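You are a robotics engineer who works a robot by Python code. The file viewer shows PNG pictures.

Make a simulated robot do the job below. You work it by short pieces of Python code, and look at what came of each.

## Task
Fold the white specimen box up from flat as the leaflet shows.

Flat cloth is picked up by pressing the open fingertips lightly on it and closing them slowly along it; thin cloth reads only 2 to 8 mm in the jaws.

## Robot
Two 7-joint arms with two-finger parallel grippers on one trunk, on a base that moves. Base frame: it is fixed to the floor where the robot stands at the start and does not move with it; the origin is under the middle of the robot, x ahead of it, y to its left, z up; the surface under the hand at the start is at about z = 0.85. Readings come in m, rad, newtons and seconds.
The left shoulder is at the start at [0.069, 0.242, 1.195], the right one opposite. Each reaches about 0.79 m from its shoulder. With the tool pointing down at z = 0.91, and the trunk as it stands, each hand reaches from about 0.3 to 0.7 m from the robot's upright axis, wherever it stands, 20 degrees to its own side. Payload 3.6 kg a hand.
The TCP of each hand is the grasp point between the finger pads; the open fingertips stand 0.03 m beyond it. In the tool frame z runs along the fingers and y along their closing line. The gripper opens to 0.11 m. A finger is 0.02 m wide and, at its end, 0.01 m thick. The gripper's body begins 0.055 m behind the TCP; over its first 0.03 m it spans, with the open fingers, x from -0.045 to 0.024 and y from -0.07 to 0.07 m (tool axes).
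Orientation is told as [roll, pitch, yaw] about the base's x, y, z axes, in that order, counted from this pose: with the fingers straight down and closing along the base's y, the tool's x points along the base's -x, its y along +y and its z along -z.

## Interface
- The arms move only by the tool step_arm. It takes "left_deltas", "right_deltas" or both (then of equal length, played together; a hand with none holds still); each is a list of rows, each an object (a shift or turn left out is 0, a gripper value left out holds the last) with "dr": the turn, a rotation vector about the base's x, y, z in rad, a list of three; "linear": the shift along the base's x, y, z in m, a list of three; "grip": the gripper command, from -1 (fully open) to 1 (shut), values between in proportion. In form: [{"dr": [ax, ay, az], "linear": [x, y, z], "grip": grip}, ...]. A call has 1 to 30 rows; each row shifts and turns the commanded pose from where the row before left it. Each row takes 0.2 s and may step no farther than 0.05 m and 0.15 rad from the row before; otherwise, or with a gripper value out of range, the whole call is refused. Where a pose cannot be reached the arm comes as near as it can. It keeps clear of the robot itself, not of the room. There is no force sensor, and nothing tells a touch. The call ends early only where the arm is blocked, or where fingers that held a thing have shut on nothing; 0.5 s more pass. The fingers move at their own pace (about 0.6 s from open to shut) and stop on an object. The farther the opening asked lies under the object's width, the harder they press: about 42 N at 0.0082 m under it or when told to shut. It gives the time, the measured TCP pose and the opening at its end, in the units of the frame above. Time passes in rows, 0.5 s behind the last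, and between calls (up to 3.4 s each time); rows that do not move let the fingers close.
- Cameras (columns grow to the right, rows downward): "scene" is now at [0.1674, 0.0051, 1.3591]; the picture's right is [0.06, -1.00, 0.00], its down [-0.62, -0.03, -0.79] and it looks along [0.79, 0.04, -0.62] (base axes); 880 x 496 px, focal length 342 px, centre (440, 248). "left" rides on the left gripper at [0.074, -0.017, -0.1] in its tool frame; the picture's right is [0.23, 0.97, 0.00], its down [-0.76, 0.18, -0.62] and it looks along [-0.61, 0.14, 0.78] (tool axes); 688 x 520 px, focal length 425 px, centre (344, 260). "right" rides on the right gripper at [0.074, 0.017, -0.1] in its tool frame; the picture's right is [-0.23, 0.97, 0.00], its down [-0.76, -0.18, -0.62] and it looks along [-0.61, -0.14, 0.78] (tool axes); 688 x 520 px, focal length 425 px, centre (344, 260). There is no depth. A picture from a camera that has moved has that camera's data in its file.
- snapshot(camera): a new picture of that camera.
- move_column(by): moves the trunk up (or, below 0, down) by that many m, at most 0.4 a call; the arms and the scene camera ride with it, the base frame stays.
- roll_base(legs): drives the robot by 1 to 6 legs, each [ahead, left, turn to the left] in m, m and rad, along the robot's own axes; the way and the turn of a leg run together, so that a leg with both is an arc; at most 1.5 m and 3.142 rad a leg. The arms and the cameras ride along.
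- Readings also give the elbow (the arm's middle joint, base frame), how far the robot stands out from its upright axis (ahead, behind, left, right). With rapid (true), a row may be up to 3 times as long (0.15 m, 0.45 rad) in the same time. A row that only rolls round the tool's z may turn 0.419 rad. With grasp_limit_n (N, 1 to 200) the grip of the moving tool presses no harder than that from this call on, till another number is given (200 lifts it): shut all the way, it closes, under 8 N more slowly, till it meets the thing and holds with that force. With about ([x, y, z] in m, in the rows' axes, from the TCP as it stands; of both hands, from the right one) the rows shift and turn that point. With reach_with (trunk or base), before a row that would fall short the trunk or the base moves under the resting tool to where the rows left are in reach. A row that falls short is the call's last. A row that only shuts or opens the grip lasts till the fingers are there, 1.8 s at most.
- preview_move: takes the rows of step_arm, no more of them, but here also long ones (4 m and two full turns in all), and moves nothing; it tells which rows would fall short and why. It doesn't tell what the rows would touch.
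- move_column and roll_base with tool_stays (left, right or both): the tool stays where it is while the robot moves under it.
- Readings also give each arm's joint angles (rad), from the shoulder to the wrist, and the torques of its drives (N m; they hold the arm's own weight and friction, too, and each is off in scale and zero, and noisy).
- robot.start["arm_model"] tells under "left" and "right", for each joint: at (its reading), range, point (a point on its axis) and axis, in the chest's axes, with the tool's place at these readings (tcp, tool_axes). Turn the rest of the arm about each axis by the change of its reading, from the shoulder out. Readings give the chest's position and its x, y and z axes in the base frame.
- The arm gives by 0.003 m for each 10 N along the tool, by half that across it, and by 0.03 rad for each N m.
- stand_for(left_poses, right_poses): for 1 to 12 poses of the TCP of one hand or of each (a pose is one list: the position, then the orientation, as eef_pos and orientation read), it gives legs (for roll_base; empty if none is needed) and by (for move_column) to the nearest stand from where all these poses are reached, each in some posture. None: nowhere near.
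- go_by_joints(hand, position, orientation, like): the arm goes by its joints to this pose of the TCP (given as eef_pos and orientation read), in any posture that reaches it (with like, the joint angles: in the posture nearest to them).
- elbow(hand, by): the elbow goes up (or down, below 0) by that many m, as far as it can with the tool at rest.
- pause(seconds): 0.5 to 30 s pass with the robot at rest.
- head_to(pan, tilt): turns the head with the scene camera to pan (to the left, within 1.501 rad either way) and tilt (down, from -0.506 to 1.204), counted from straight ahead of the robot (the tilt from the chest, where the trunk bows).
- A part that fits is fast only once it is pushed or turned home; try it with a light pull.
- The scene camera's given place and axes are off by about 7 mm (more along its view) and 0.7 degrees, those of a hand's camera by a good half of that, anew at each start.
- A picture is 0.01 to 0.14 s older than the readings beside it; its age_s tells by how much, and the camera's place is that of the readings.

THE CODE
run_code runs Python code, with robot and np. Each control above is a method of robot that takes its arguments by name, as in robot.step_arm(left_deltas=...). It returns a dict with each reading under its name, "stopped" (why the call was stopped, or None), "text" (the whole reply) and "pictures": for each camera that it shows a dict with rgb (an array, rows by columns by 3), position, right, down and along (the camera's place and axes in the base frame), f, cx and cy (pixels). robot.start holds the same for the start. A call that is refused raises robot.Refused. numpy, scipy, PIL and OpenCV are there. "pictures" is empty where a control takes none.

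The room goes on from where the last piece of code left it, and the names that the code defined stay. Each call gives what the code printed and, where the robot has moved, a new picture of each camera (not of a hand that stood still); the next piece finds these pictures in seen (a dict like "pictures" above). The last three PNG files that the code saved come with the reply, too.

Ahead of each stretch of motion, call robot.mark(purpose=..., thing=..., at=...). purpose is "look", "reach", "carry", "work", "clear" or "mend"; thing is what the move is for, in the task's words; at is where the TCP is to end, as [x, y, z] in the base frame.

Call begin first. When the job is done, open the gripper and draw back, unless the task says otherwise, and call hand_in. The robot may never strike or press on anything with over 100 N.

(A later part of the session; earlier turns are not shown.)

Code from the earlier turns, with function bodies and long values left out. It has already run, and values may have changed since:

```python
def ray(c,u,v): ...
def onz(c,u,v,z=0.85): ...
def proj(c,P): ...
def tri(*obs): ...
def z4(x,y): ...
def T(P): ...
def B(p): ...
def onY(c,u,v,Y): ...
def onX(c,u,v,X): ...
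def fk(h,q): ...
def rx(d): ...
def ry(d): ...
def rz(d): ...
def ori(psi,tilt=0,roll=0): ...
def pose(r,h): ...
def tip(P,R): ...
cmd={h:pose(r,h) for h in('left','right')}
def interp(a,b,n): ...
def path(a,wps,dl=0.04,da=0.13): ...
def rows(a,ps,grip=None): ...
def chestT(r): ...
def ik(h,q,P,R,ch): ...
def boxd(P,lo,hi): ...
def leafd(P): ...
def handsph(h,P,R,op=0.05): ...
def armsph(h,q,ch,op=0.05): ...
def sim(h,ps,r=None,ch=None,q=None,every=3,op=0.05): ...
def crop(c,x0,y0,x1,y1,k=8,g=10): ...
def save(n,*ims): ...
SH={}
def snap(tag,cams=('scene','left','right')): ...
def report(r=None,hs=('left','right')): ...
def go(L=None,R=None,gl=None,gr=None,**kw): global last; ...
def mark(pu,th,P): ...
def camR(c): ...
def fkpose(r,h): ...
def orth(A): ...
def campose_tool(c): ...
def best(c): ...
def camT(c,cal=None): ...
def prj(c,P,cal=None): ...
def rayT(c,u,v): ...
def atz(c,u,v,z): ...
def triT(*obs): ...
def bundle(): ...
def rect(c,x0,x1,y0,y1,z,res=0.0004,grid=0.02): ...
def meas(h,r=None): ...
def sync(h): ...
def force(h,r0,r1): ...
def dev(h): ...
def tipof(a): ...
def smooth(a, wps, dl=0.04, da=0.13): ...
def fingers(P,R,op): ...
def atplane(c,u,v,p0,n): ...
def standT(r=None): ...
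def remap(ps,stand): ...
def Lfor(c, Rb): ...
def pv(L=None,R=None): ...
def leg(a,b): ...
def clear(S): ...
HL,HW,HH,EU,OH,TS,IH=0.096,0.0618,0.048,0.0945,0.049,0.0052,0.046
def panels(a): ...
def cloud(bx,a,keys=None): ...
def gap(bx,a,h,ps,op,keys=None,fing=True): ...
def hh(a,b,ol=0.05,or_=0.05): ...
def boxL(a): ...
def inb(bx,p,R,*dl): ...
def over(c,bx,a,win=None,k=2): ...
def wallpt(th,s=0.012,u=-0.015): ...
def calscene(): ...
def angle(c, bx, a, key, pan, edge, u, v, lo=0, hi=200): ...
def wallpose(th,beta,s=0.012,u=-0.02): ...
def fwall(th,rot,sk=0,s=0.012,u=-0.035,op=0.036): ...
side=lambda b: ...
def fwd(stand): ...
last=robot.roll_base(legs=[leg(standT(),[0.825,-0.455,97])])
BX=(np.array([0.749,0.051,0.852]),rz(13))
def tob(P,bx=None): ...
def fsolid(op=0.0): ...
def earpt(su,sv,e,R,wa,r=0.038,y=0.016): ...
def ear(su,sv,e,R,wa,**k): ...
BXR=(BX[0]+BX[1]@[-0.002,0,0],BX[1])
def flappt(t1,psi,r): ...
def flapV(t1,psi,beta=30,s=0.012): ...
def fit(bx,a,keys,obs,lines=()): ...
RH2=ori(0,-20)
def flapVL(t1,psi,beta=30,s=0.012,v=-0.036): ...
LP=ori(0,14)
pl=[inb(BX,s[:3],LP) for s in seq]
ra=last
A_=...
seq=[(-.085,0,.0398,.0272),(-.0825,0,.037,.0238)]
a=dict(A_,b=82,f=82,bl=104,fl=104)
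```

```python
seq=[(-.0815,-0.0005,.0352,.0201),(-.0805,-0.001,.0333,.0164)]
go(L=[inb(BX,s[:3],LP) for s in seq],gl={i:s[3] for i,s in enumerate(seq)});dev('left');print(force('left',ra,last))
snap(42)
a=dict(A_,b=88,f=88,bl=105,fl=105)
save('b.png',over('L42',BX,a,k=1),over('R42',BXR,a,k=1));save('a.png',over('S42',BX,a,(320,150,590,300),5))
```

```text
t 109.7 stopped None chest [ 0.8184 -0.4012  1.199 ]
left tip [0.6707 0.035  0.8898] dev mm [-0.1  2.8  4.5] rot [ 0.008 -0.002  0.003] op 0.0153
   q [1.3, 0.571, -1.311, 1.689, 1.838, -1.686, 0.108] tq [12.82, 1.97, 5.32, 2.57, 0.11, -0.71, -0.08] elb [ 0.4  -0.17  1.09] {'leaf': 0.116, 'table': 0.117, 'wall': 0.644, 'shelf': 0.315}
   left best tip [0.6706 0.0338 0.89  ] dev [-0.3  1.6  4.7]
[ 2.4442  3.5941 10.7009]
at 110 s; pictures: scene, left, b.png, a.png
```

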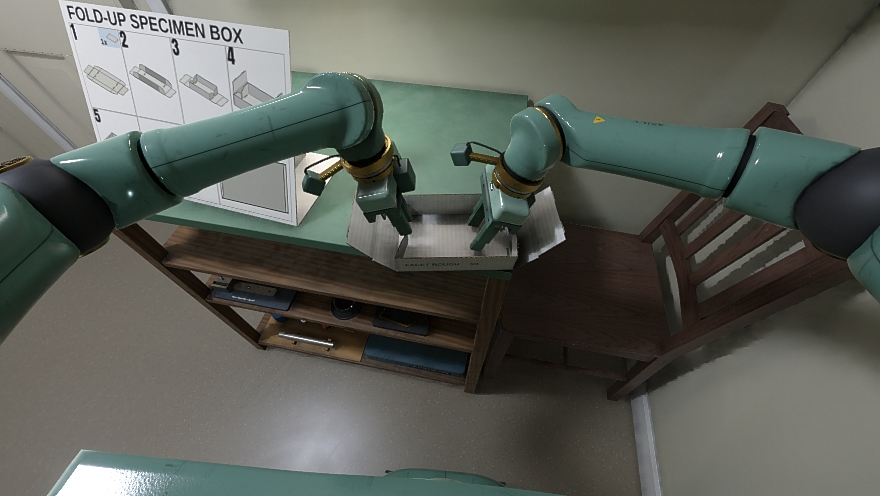

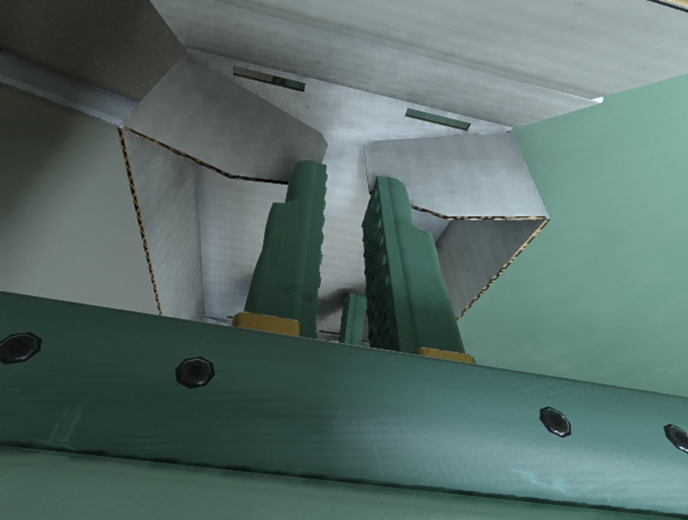

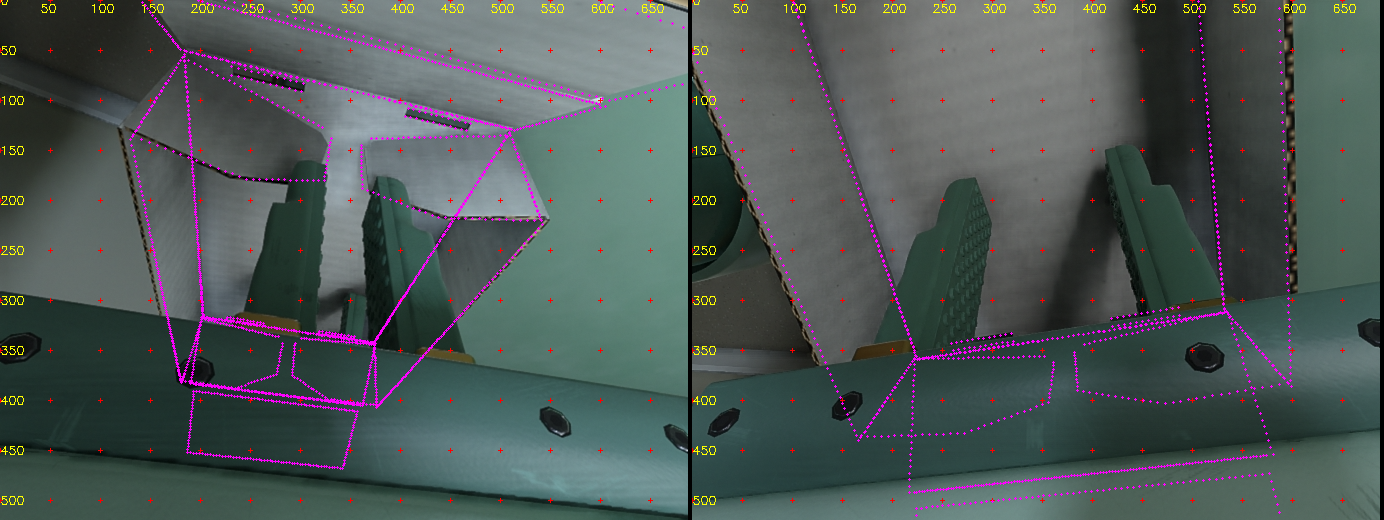

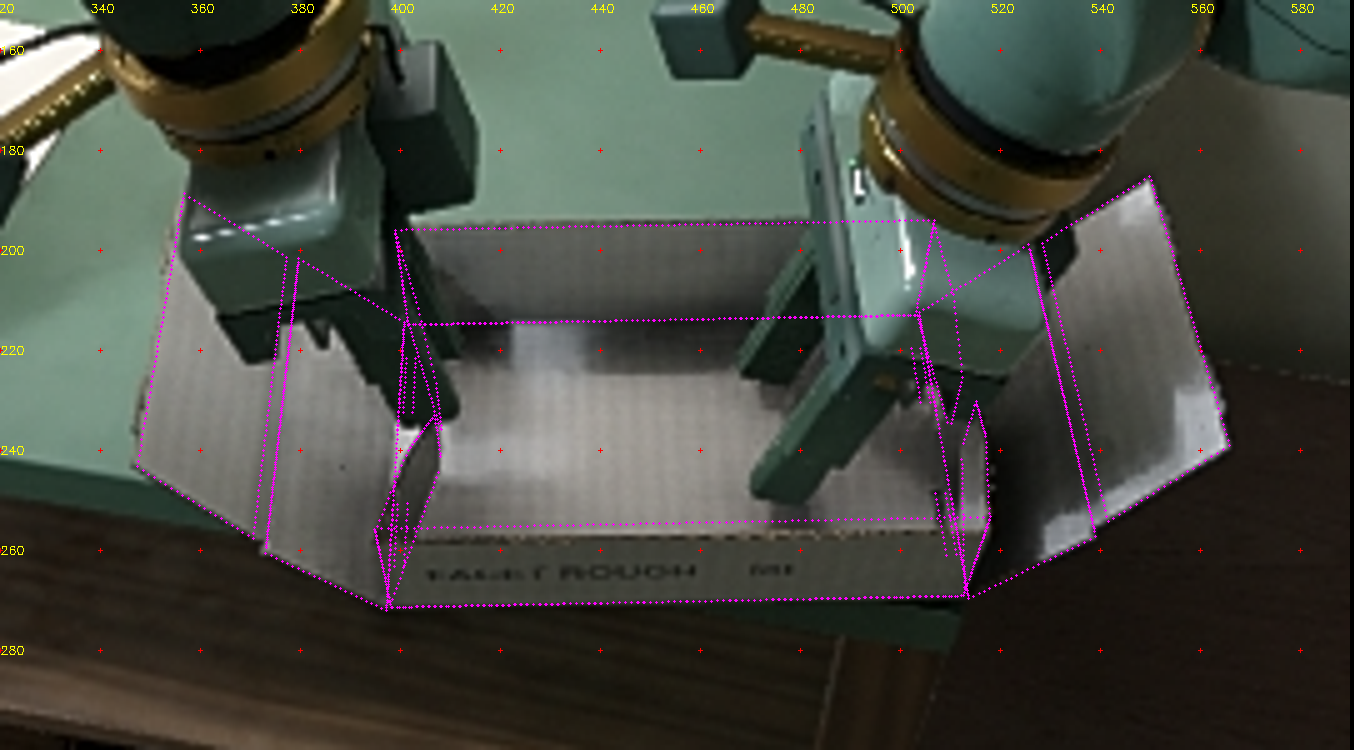

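```python
go(L=[inb(BX,(-.080,-0.0003,.0322),LP)],gl={0:0.0122});dev('left')
TS,IH=0.0037,0.0463
def sideR(b): return ry(b)@ori(-90,0)
def roll(t1,psi,beta,g=None,rp=0.032,ox=0.0015):
    b=np.radians(beta);d=np.array([-np.sin(b),-np.cos(b)]);y=np.array([np.cos(b),-np.sin(b)]);al=np.radians(t1+psi);n=np.array([np.sin(al),-np.cos(al)])
    if t1+psi+beta<180:
        PI=flappt(t1,psi,rp+0.006)+0.004*n+0.004*d+0.006*y
    else: PI=flappt(t1,psi,rp)
    if g is None: g=(ox-PI[0])/y[0]-0.002
    c=PI+(g/2+0.001)*y
    return np.array([HL+c[0],0,c[1]]),g,PI+(g+0.002)*y
SEQ=[(46,4,55,.047),(53,8,55,.047),(61,13,55,.047),(70,19,55,.047),(78,26,55,.047),(85,35,55,.047),(89,45,55,.047),(90,56,52,.047),(90,68,46,None),(90,80,41,None),(90,92,35,None),(90,104,29,None),(90,115,23,None),(90,126,17,None),(90,136,12,None),(90,146,7,None),(90,155,3,None),(90,164,0,None),(90,180,0,None)]
for s in SEQ: print(s,roll(*s))
A_.update(f=88,b=88,fl=107,bl=107)
p0=roll(*SEQ[0])[0]
pr=smooth(cmd['right'],[inb(BXR,[0.04,0.006,0.03],RH2,0.025),inb(BXR,[0.065,0.004,0.085],ry(24)@ori(-12,0)),inb(BXR,[0.16,0,0.12],ry(38)@ori(-60,0)),inb(BXR,[0.20,0,0.088],ry(50)@ori(-84,0)),inb(BXR,p0+[0.012,0,-0.004],sideR(55),0.02)])
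print([gap(BXR,A_,'right',a,0.047) for a in pr],[hh(cmd['left'],a,0.012,0.047) for a in pr])
full=pr+[inb(BXR,roll(*s)[0],sideR(s[2])) for s in SEQ]
sim('right',full);print(pv(None,full[::2]+[full[-1]]),hh(cmd['left'],full[-1],0.012,0.01))
```

```text
t 110.2 stopped None chest [ 0.8183 -0.4013  1.1989]
left tip [0.6705 0.035  0.8868] dev mm [-0.6  2.3  2.6] rot [0.001 0.001 0.004] op 0.0115
   q [1.3, 0.565, -1.312, 1.679, 1.843, -1.688, 0.106] tq [14.88, 1.02, 5.68, 1.88, -0.07, -0.61, -0.03] elb [ 0.4  -0.17  1.09] {'leaf': 0.116, 'table': 0.116, 'wall': 0.643, 'shelf': 0.315}
   left best tip [0.6713 0.0343 0.8884] dev [0.1 1.5 4.2]
(46, 4, 55, 0.047) (array([0.175 , 0.    , 0.0358]), 0.047, array([0.093 , 0.0158]))
(53, 8, 55, 0.047) (array([0.1645, 0.    , 0.045 ]), 0.047, array([0.0825, 0.0249]))
(61, 13, 55, 0.047) (array([0.1506, 0.    , 0.0534]), 0.047, array([0.0687, 0.0333]))
(70, 19, 55, 0.047) (array([0.1333, 0.    , 0.0595]), 0.047, array([0.0513, 0.0395]))
(78, 26, 55, 0.047) (array([0.1159, 0.    , 0.0616]), 0.047, array([0.034 , 0.0416]))
(85, 35, 55, 0.047) (array([0.0989, 0.    , 0.0597]), 0.047, array([0.017 , 0.0397]))
(89, 45, 55, 0.047) (array([0.0879, 0.    , 0.0552]), 0.047, array([0.006 , 0.0352]))
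(90, 56, 52, 0.047) (array([0.0832, 0.    , 0.0508]), 0.047, array([0.0023, 0.0315]))
(90, 68, 46, None) (array([0.081 , 0.    , 0.0469]), np.float64(0.04556664392867602), array([0.0015, 0.0298]))
(90, 80, 41, None) (array([0.0798, 0.    , 0.042 ]), np.float64(0.04491928765362924), array([0.0015, 0.0266]))
(90, 92, 35, None) (array([0.0793, 0.    , 0.0377]), np.float64(0.042405089918106896), array([0.0015, 0.025 ]))
(90, 104, 29, None) (array([0.0795, 0.    , 0.0335]), np.float64(0.03904810499501317), array([0.0015, 0.0235]))
(90, 115, 23, None) (array([0.0804, 0.    , 0.03  ]), np.float64(0.03518447481200943), array([0.0015, 0.0227]))
(90, 126, 17, None) (array([0.0818, 0.    , 0.0267]), np.float64(0.03087390530093366), array([0.0015, 0.0219]))
(90, 136, 12, None) (array([0.0835, 0.    , 0.0239]), np.float64(0.026644929112492124), array([0.0015, 0.0209]))
(90, 146, 7, None) (array([0.0856, 0.    , 0.0214]), np.float64(0.022049575205923266), array([0.0015, 0.0199]))
(90, 155, 3, None) (array([0.0877, 0.    , 0.0194]), np.float64(0.01764430636111916), array([0.0015, 0.0189]))
(90, 164, 0, None) (array([0.09  , 0.    , 0.0177]), np.float64(0.012981634540416103), array([0.0015, 0.0177]))
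(90, 180, 0, None) (array([0.0944, 0.    , 0.0156]), np.float64(0.004154446860202013), array([0.0015, 0.0156]))
[0.016, 0.025, 0.036, 0.039, 0.047, 0.04, 0.031, 0.026, 0.028, 0.034, 0.039, 0.043, 0.046, 0.039, 0.029, 0.015, 0.014] [0.049, 0.067, 0.091, 0.116, 0.127, 0.138, 0.15, 0.162, 0.175, 0.187, 0.2, 0.215, 0.227, 0.233, 0.235, 0.235, 0.233]
0 [ 1.5   0.38 -1.64  1.42 -1.89  1.32 -1.05] err 0.0000 elb [ 1.11 -0.05  1.13] {'leaf': 0.252, 'table': 0.089, 'wall': 0.182, 'shelf': 0.284}
3 [ 1.57  0.54 -1.53  1.53 -1.78  1.42 -0.85] err 0.0000 elb [ 1.16 -0.06  1.16] {'leaf': 0.304, 'table': 0.149, 'wall': 0.132, 'shelf': 0.231}
6 [ 1.54  0.67 -1.46  1.53 -1.68  1.46 -0.66] err 0.0000 elb [ 1.2  -0.08  1.16] {'leaf': 0.368, 'table': 0.175, 'wall': 0.094, 'shelf': 0.214}
9 [ 1.48  0.79 -1.39  1.53 -1.58  1.45 -0.44] err 0.0000 elb [ 1.23 -0.1   1.15] {'leaf': 0.432, 'table': 0.195, 'wall': 0.062, 'shelf': 0.213}
12 [ 1.36  0.85 -1.34  1.4  -1.42  1.46 -0.38] err 0.0000 elb [ 1.24 -0.11  1.13] {'leaf': 0.475, 'table': 0.2, 'wall': 0.045, 'shelf': 0.235}
15 [ 1.23  0.82 -1.31  1.28 -1.3   1.41 -0.38] err 0.0000 elb [ 1.24 -0.12  1.1 ] {'leaf': 0.486, 'table': 0.17, 'wall': 0.053, 'shelf': 0.286}
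18 [ 1.2   0.77 -1.3   1.3  -1.29  1.34 -0.3 ] err 0.0000 elb [ 1.23 -0.12  1.09] {'leaf': 0.459, 'table': 0.14, 'wall': 0.063, 'shelf': 0.301}
21 [ 1.22  0.73 -1.31  1.4  -1.32  1.24 -0.12] err 0.0000 elb [ 1.21 -0.11  1.09] {'leaf': 0.412, 'table': 0.111, 'wall': 0.076, 'shelf': 0.293}
24 [ 1.24  0.66 -1.35  1.43 -1.39  1.17  0.  ] err 0.0000 elb [ 1.2  -0.1   1.08] {'leaf': 0.375, 'table': 0.082, 'wall': 0.094, 'shelf': 0.299}
27 [ 1.41  0.6  -1.53  1.49 -1.65  1.2   0.3 ] err 0.0000 elb [ 1.18 -0.07  1.12] {'leaf': 0.341, 'table': 0.089, 'wall': 0.114, 'shelf': 0.282}
30 [ 1.56  0.47 -1.7   1.5  -1.87  1.34  0.5 ] err 0.0000 elb [ 1.14 -0.05  1.15] {'leaf': 0.312, 'table': 0.099, 'wall': 0.153, 'shelf': 0.277}
33 [ 1.65  0.34 -1.83  1.45 -1.99  1.47  0.58] err 0.0000 elb [ 1.1  -0.04  1.17] {'leaf': 0.295, 'table': 0.103, 'wall': 0.194, 'shelf': 0.283}
35 [ 1.67  0.32 -1.86  1.44 -2.01  1.5   0.59] err 0.0000 elb [ 1.09 -0.04  1.18] {'leaf': 0.296, 'table': 0.102, 'wall': 0.2, 'shelf': 0.286}
every row is in reach 0.083
at 110 s; pictures: scene, left
```

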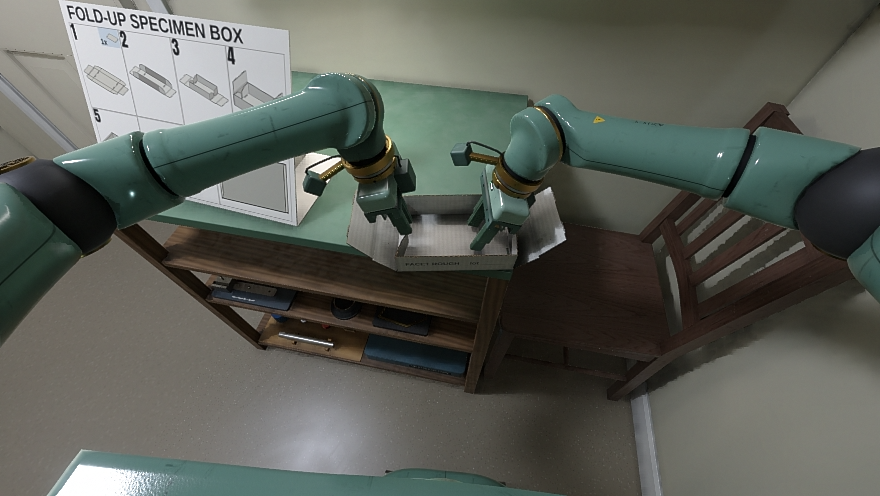

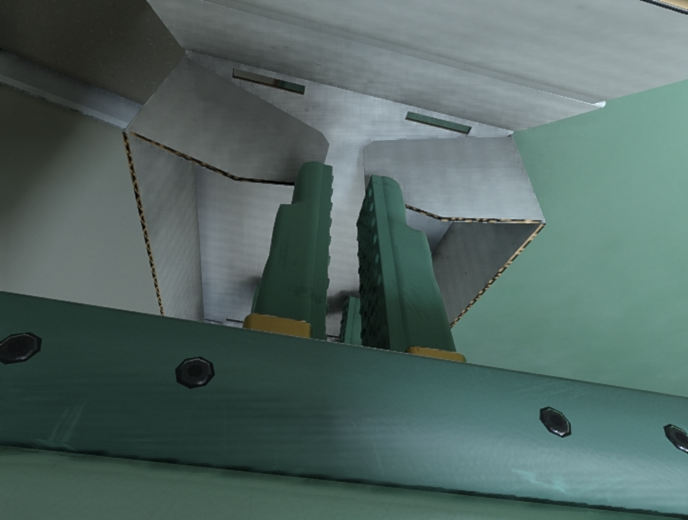

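```python
mark('reach','right end flap of the box',pr[-1][0])
go(R=pr,gr={4:0.047});dev('right');dev('left')
snap(43)
save('b.png',over('L43',BX,A_,k=1),over('R43',BXR,A_,k=1));save('a.png',over('S43',BX,A_,(320,150,620,300),5))
```

```text
t 114.0 stopped None chest [ 0.8179 -0.3999  1.1981]
right tip [0.9306 0.0908 0.8827] dev mm [ 1.4 -1.8 -1.2] rot [-0.002  0.004 -0.001] op 0.0469
   q [1.178, 0.794, -1.299, 1.255, -1.278, 1.381, -0.386] tq [13.12, 2.79, 8.64, 2.45, 0.45, 0.19, -0.08] elb [ 1.23 -0.12  1.08] {'leaf': 0.482, 'table': 0.151, 'wall': 0.058, 'shelf': 0.311}
   right best tip [0.9303 0.0904 0.8835] dev [ 1.1 -2.2 -0.4]
   left best tip [0.6712 0.0349 0.8877] dev [0.1 2.1 3.4]
at 114 s; pictures: scene, right, b.png, a.png
```

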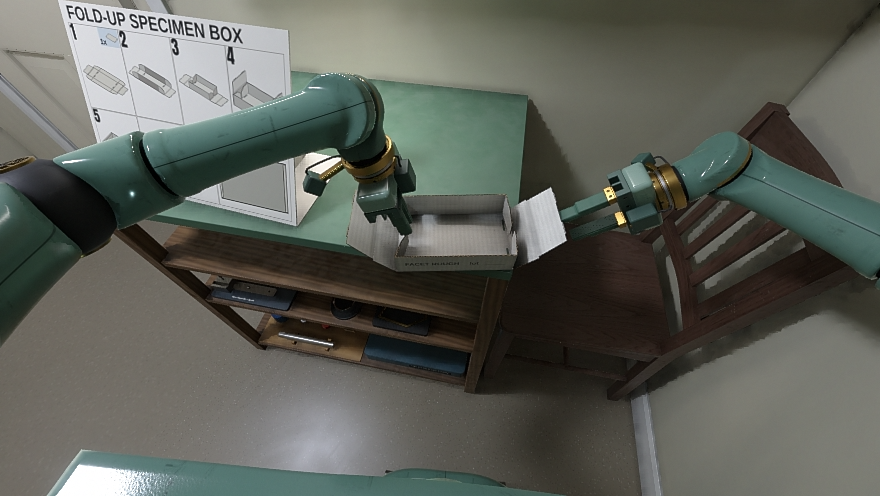

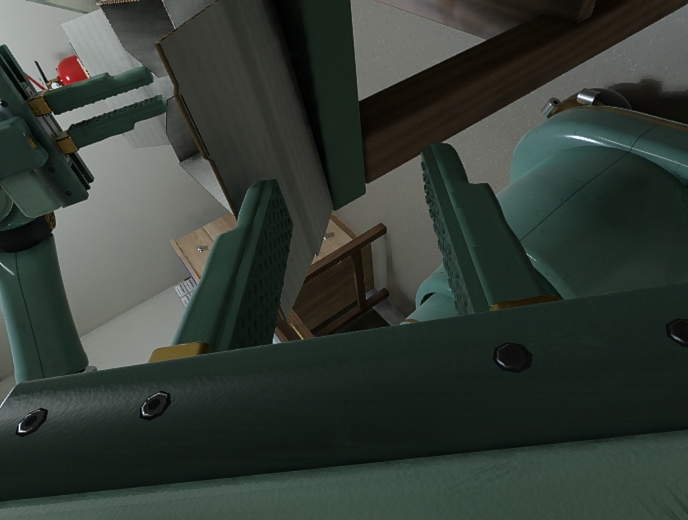

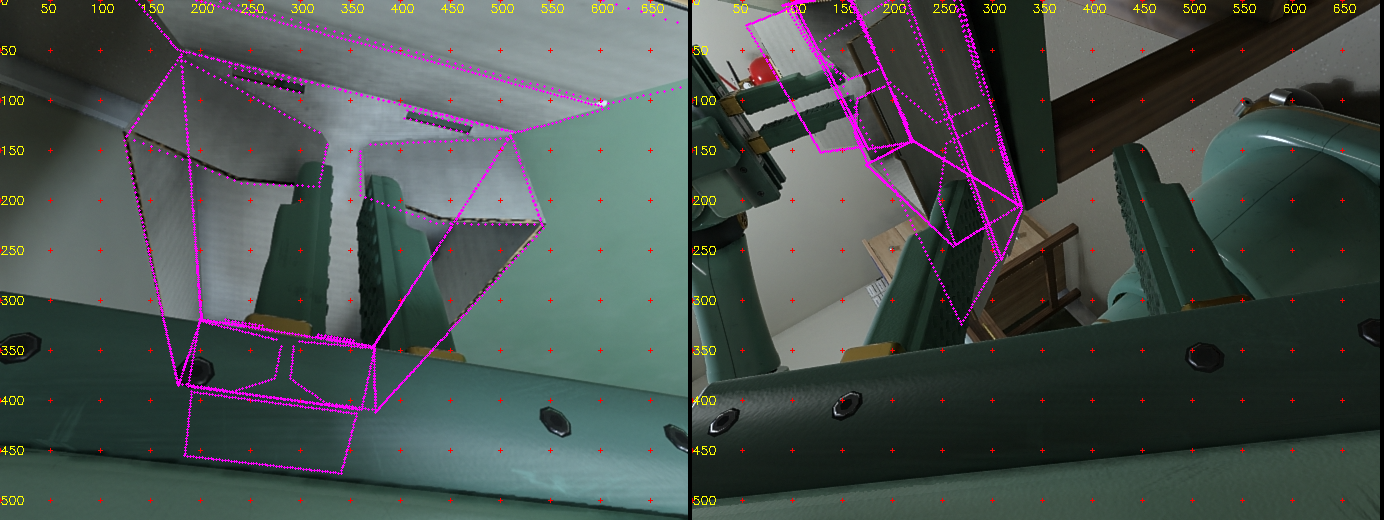

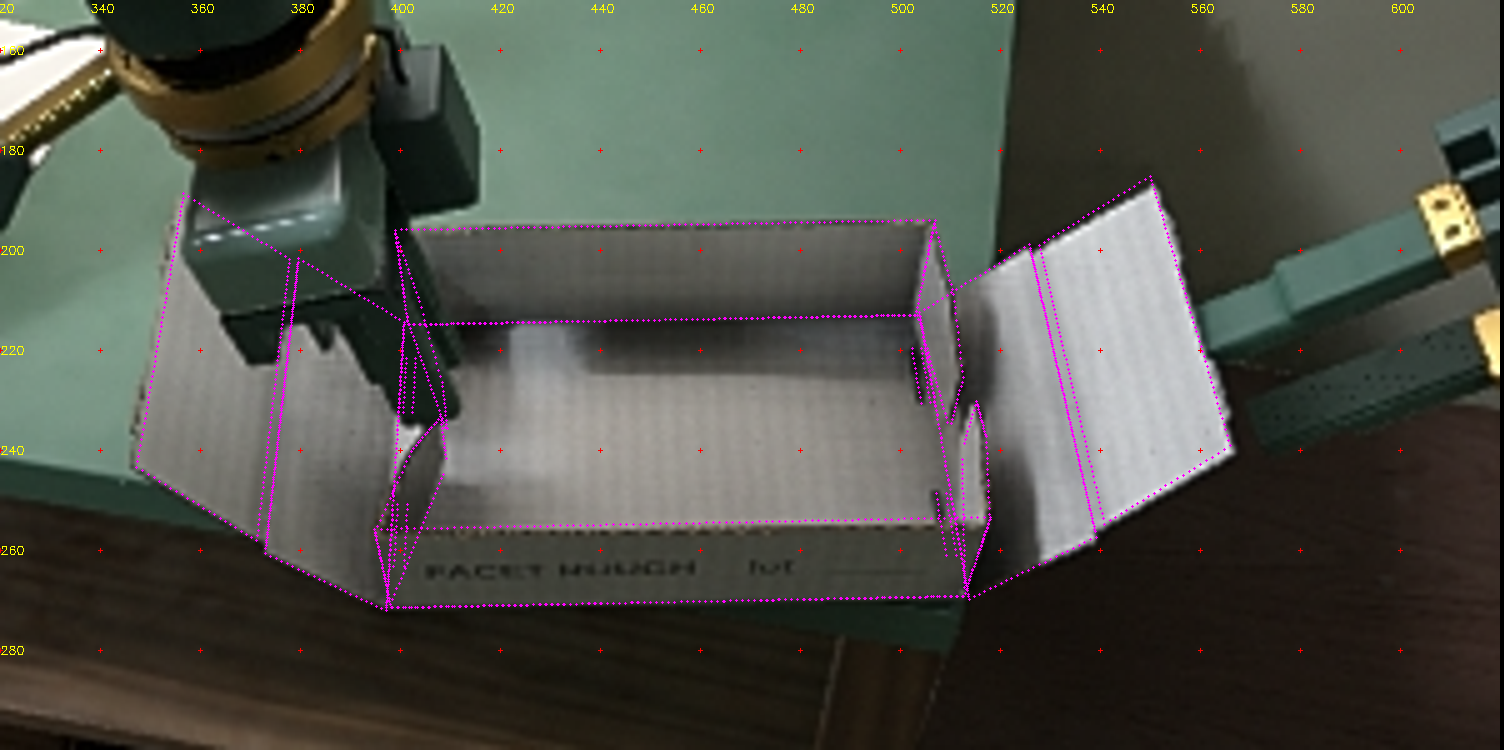

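```python
pr=[inb(BXR,roll(*s)[0],sideR(s[2])) for s in [(44,2,55,.047)]+SEQ[1:7]]
mark('work','right end: roll the inner wall over the ears',inb(BXR,roll(*SEQ[-1])[0],sideR(0))[0])
go(R=pr);dev('right');dev('left')
snap(44)
def st8(t1,psi,m='r'): return dict(A_,**{m+'1':t1,m+'2':.55*psi,m+'3':.45*psi,'b'+m:90,'f'+m:90})
a=st8(89,45)
save('b.png',over('R44',BXR,a));save('a.png',over('S44',BX,a,(440,160,570,290),6),crop(SH['S44'],440,160,570,290,6,1000))
```

```text
t 115.8 stopped None chest [ 0.8189 -0.3993  1.1987]
right tip [0.8328 0.0718 0.9095] dev mm [0.1 1.5 2.3] rot [0.001 0.    0.001] op 0.0468
   q [1.227, 0.679, -1.33, 1.419, -1.326, 1.176, -0.054] tq [13.48, 1.11, 9.36, 3.99, 0.52, -0.06, -0.12] elb [ 1.2  -0.1   1.08] {'leaf': 0.384, 'table': 0.087, 'wall': 0.089, 'shelf': 0.299}
   right best tip [0.8326 0.0721 0.9099] dev [-0.1  1.8  2.7]
   left best tip [0.6713 0.0353 0.8874] dev [0.2 2.6 3.2]
at 116 s; pictures: scene, right, b.png, a.png
```

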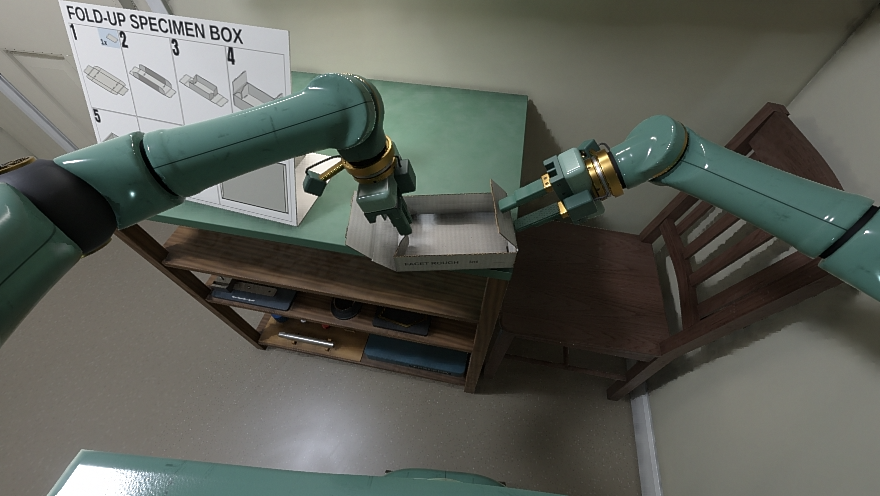

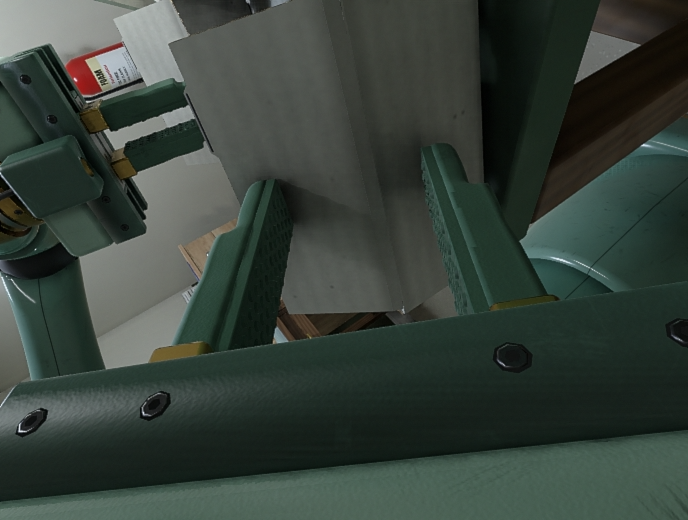

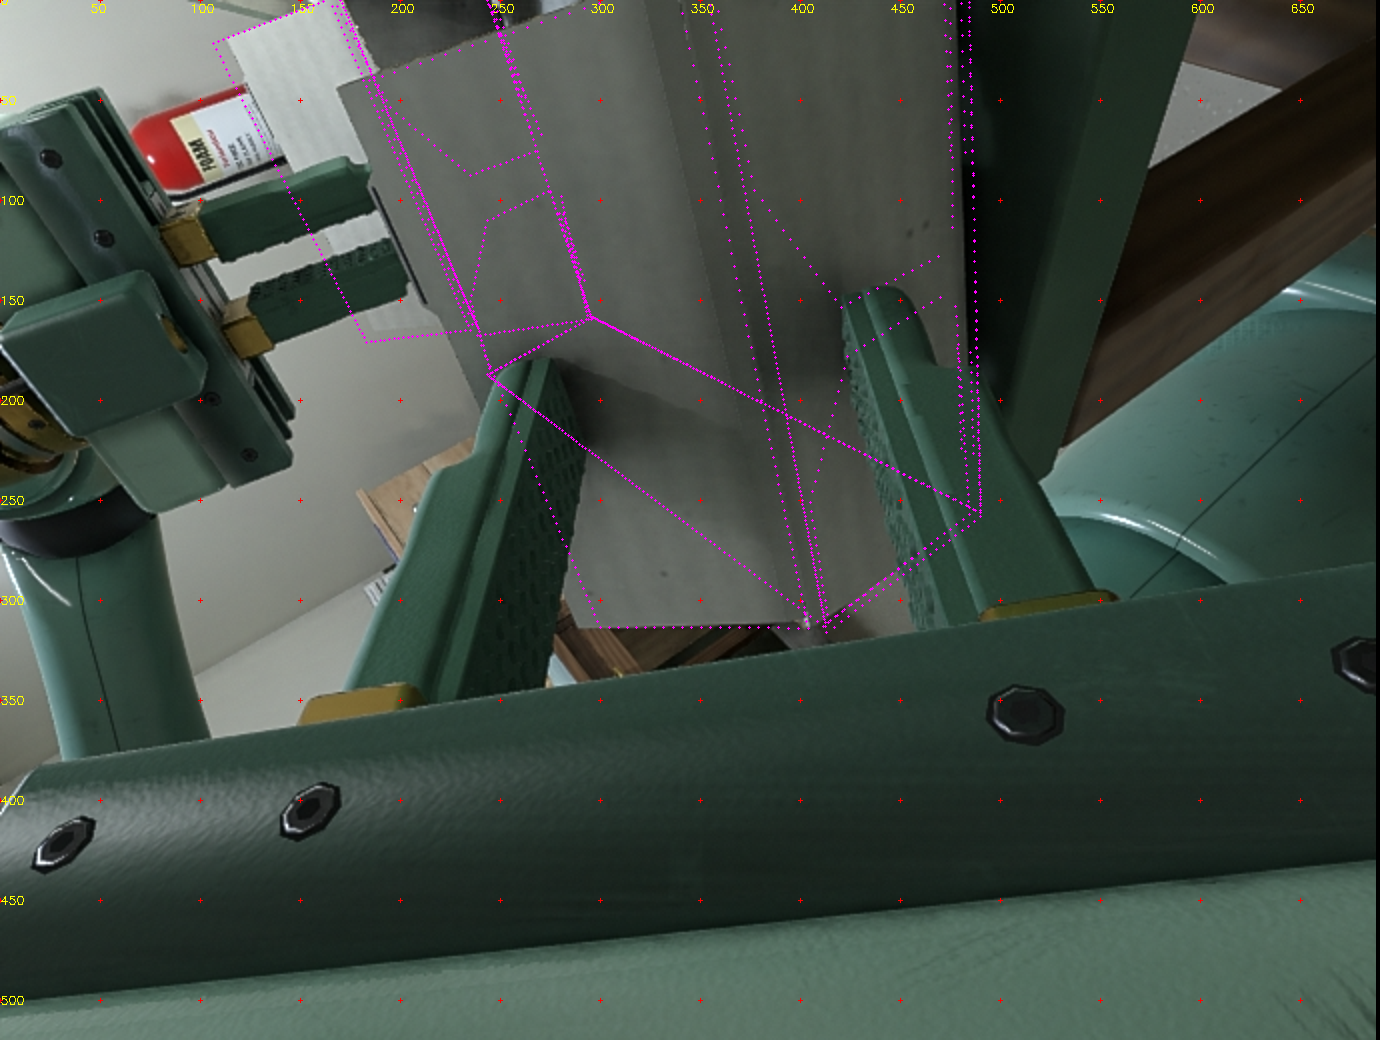

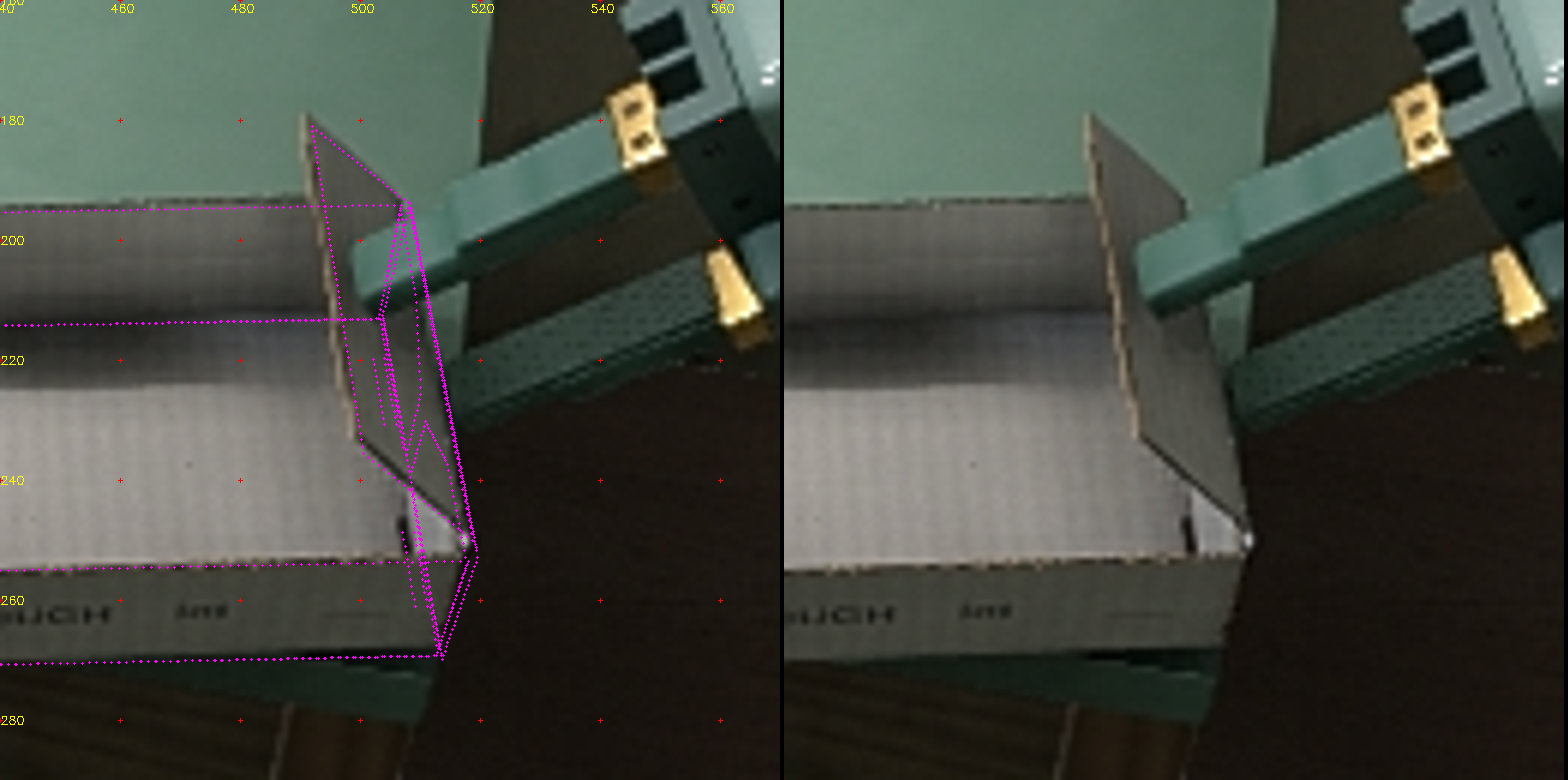

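```python
BXR=(BX[0]+BX[1]@[-0.0025,0,0],BX[1])
ss=[(90,56,52,.047),(90,68,46,.047),(90,80,41,.047),(90,92,35,.043),(90,104,29,.0395)]
go(R=[inb(BXR,roll(*s)[0],sideR(s[2])) for s in ss],gr={3:.043,4:.0395});dev('right');dev('left')
snap(45)
a=st8(90,104)
save('b.png',over('R45',BXR,a));save('a.png',over('S45',BX,a,(440,160,570,290),6),crop(SH['S45'],440,160,570,290,6,1000))
```

```text
t 117.2 stopped None chest [ 0.8184 -0.3992  1.1986]
right tip [0.8253 0.0707 0.8866] dev mm [1.2 2.2 1.2] rot [ 0.004  0.005 -0.004] op 0.0395
   q [1.47, 0.571, -1.592, 1.513, -1.726, 1.223, 0.387] tq [14.96, 0.57, 9.0, 1.65, -0.09, -0.1, -0.06] elb [ 1.17 -0.07  1.13] {'leaf': 0.332, 'table': 0.094, 'wall': 0.123, 'shelf': 0.278}
   right best tip [0.8255 0.0702 0.8864] dev [1.3 1.7 1. ]
   left best tip [0.6709 0.0353 0.8862] dev [-0.3  2.6  2. ]
at 117 s; pictures: scene, right, b.png, a.png
```

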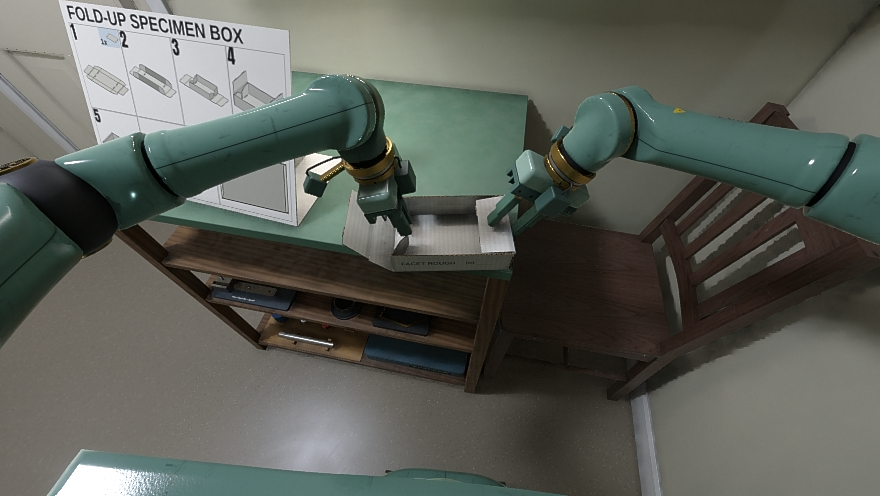

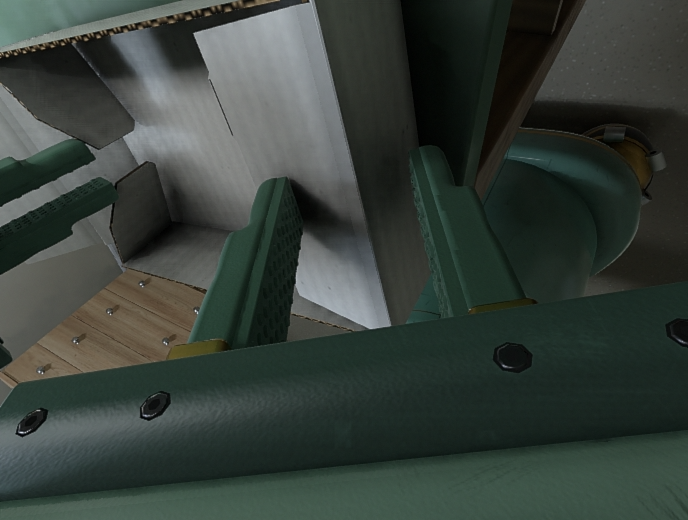

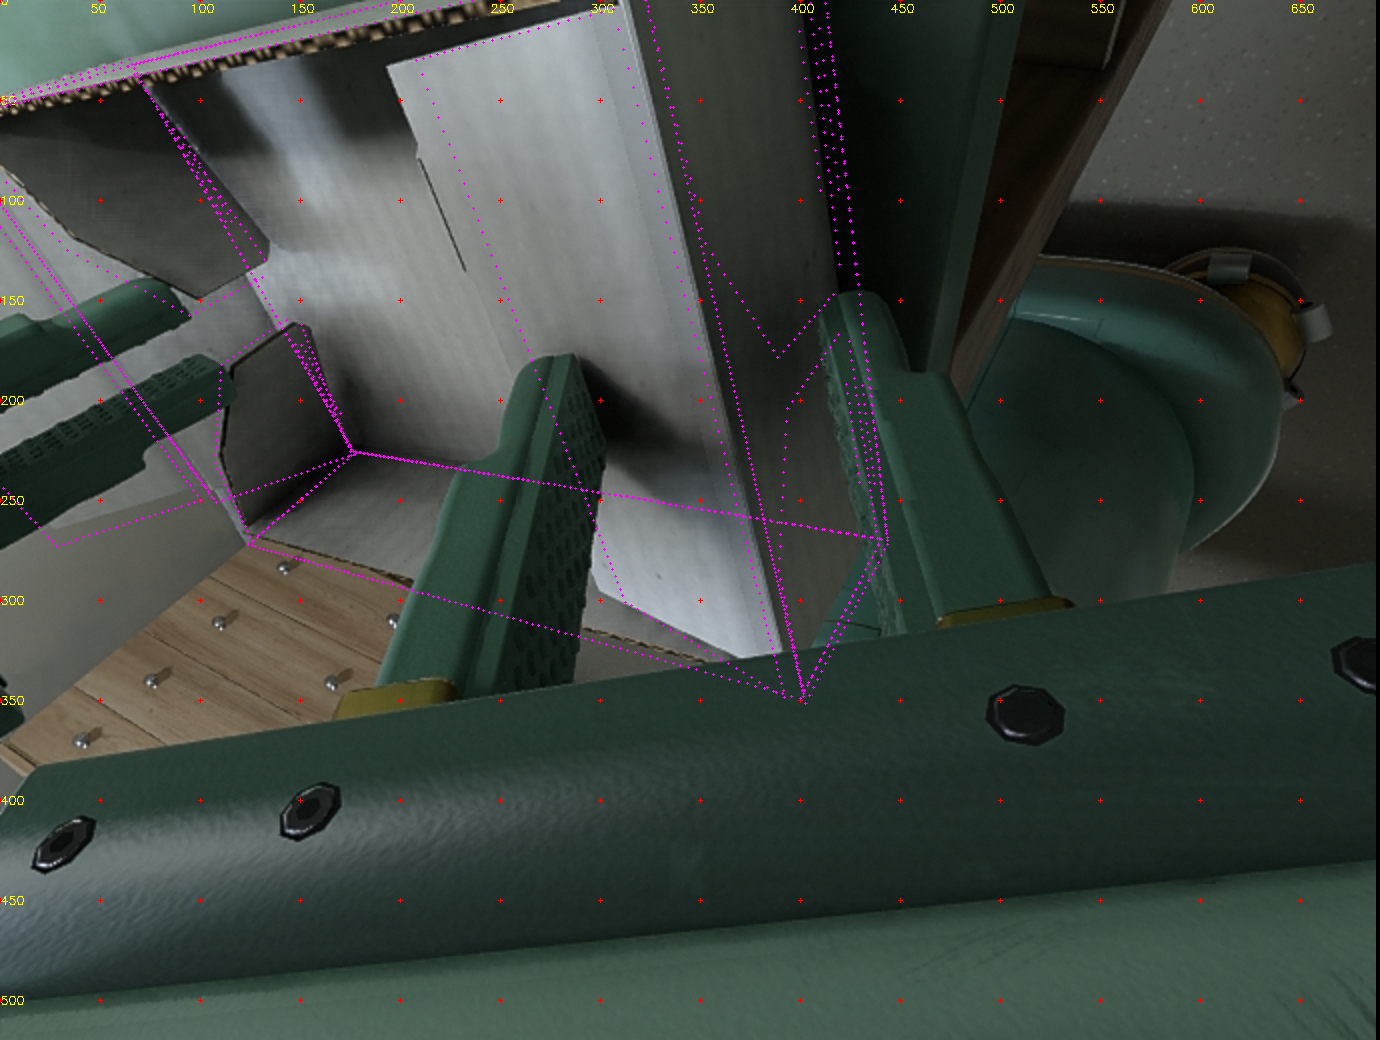

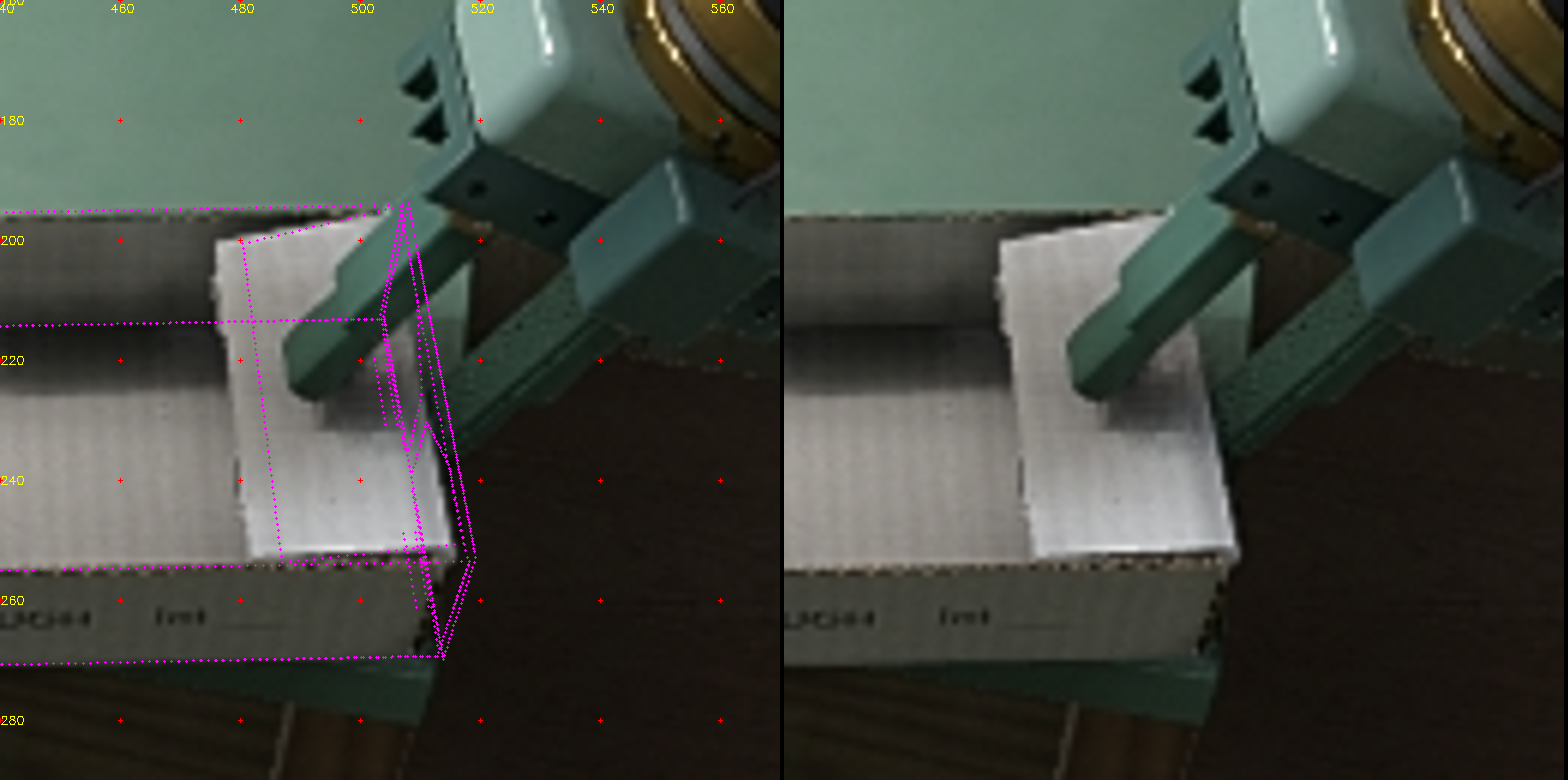

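```python
save('b.png',over('L45',BX,A_));save('a.png',over('S45',BX,st8(90,104),(320,150,620,300),5))
print([tob(atz(SH['R45'],u,v,0.850)) for u,v in((404,20),(415,130))],[tob(atz(SH['R45'],u,v,0.9005)) for u,v in((315,10),(362,200),(388,320))],tob(tipof(meas('right'))))
```

```text
[array([ 0.0889,  0.0437, -0.002 ]), array([ 0.0876,  0.0061, -0.002 ])] [array([0.0905, 0.0583, 0.0485]), array([0.091 , 0.0072, 0.0485]), array([ 0.0899, -0.0463,  0.0485])] [0.0788 0.0015 0.0344]
at 117 s; pictures: b.png, a.png
```

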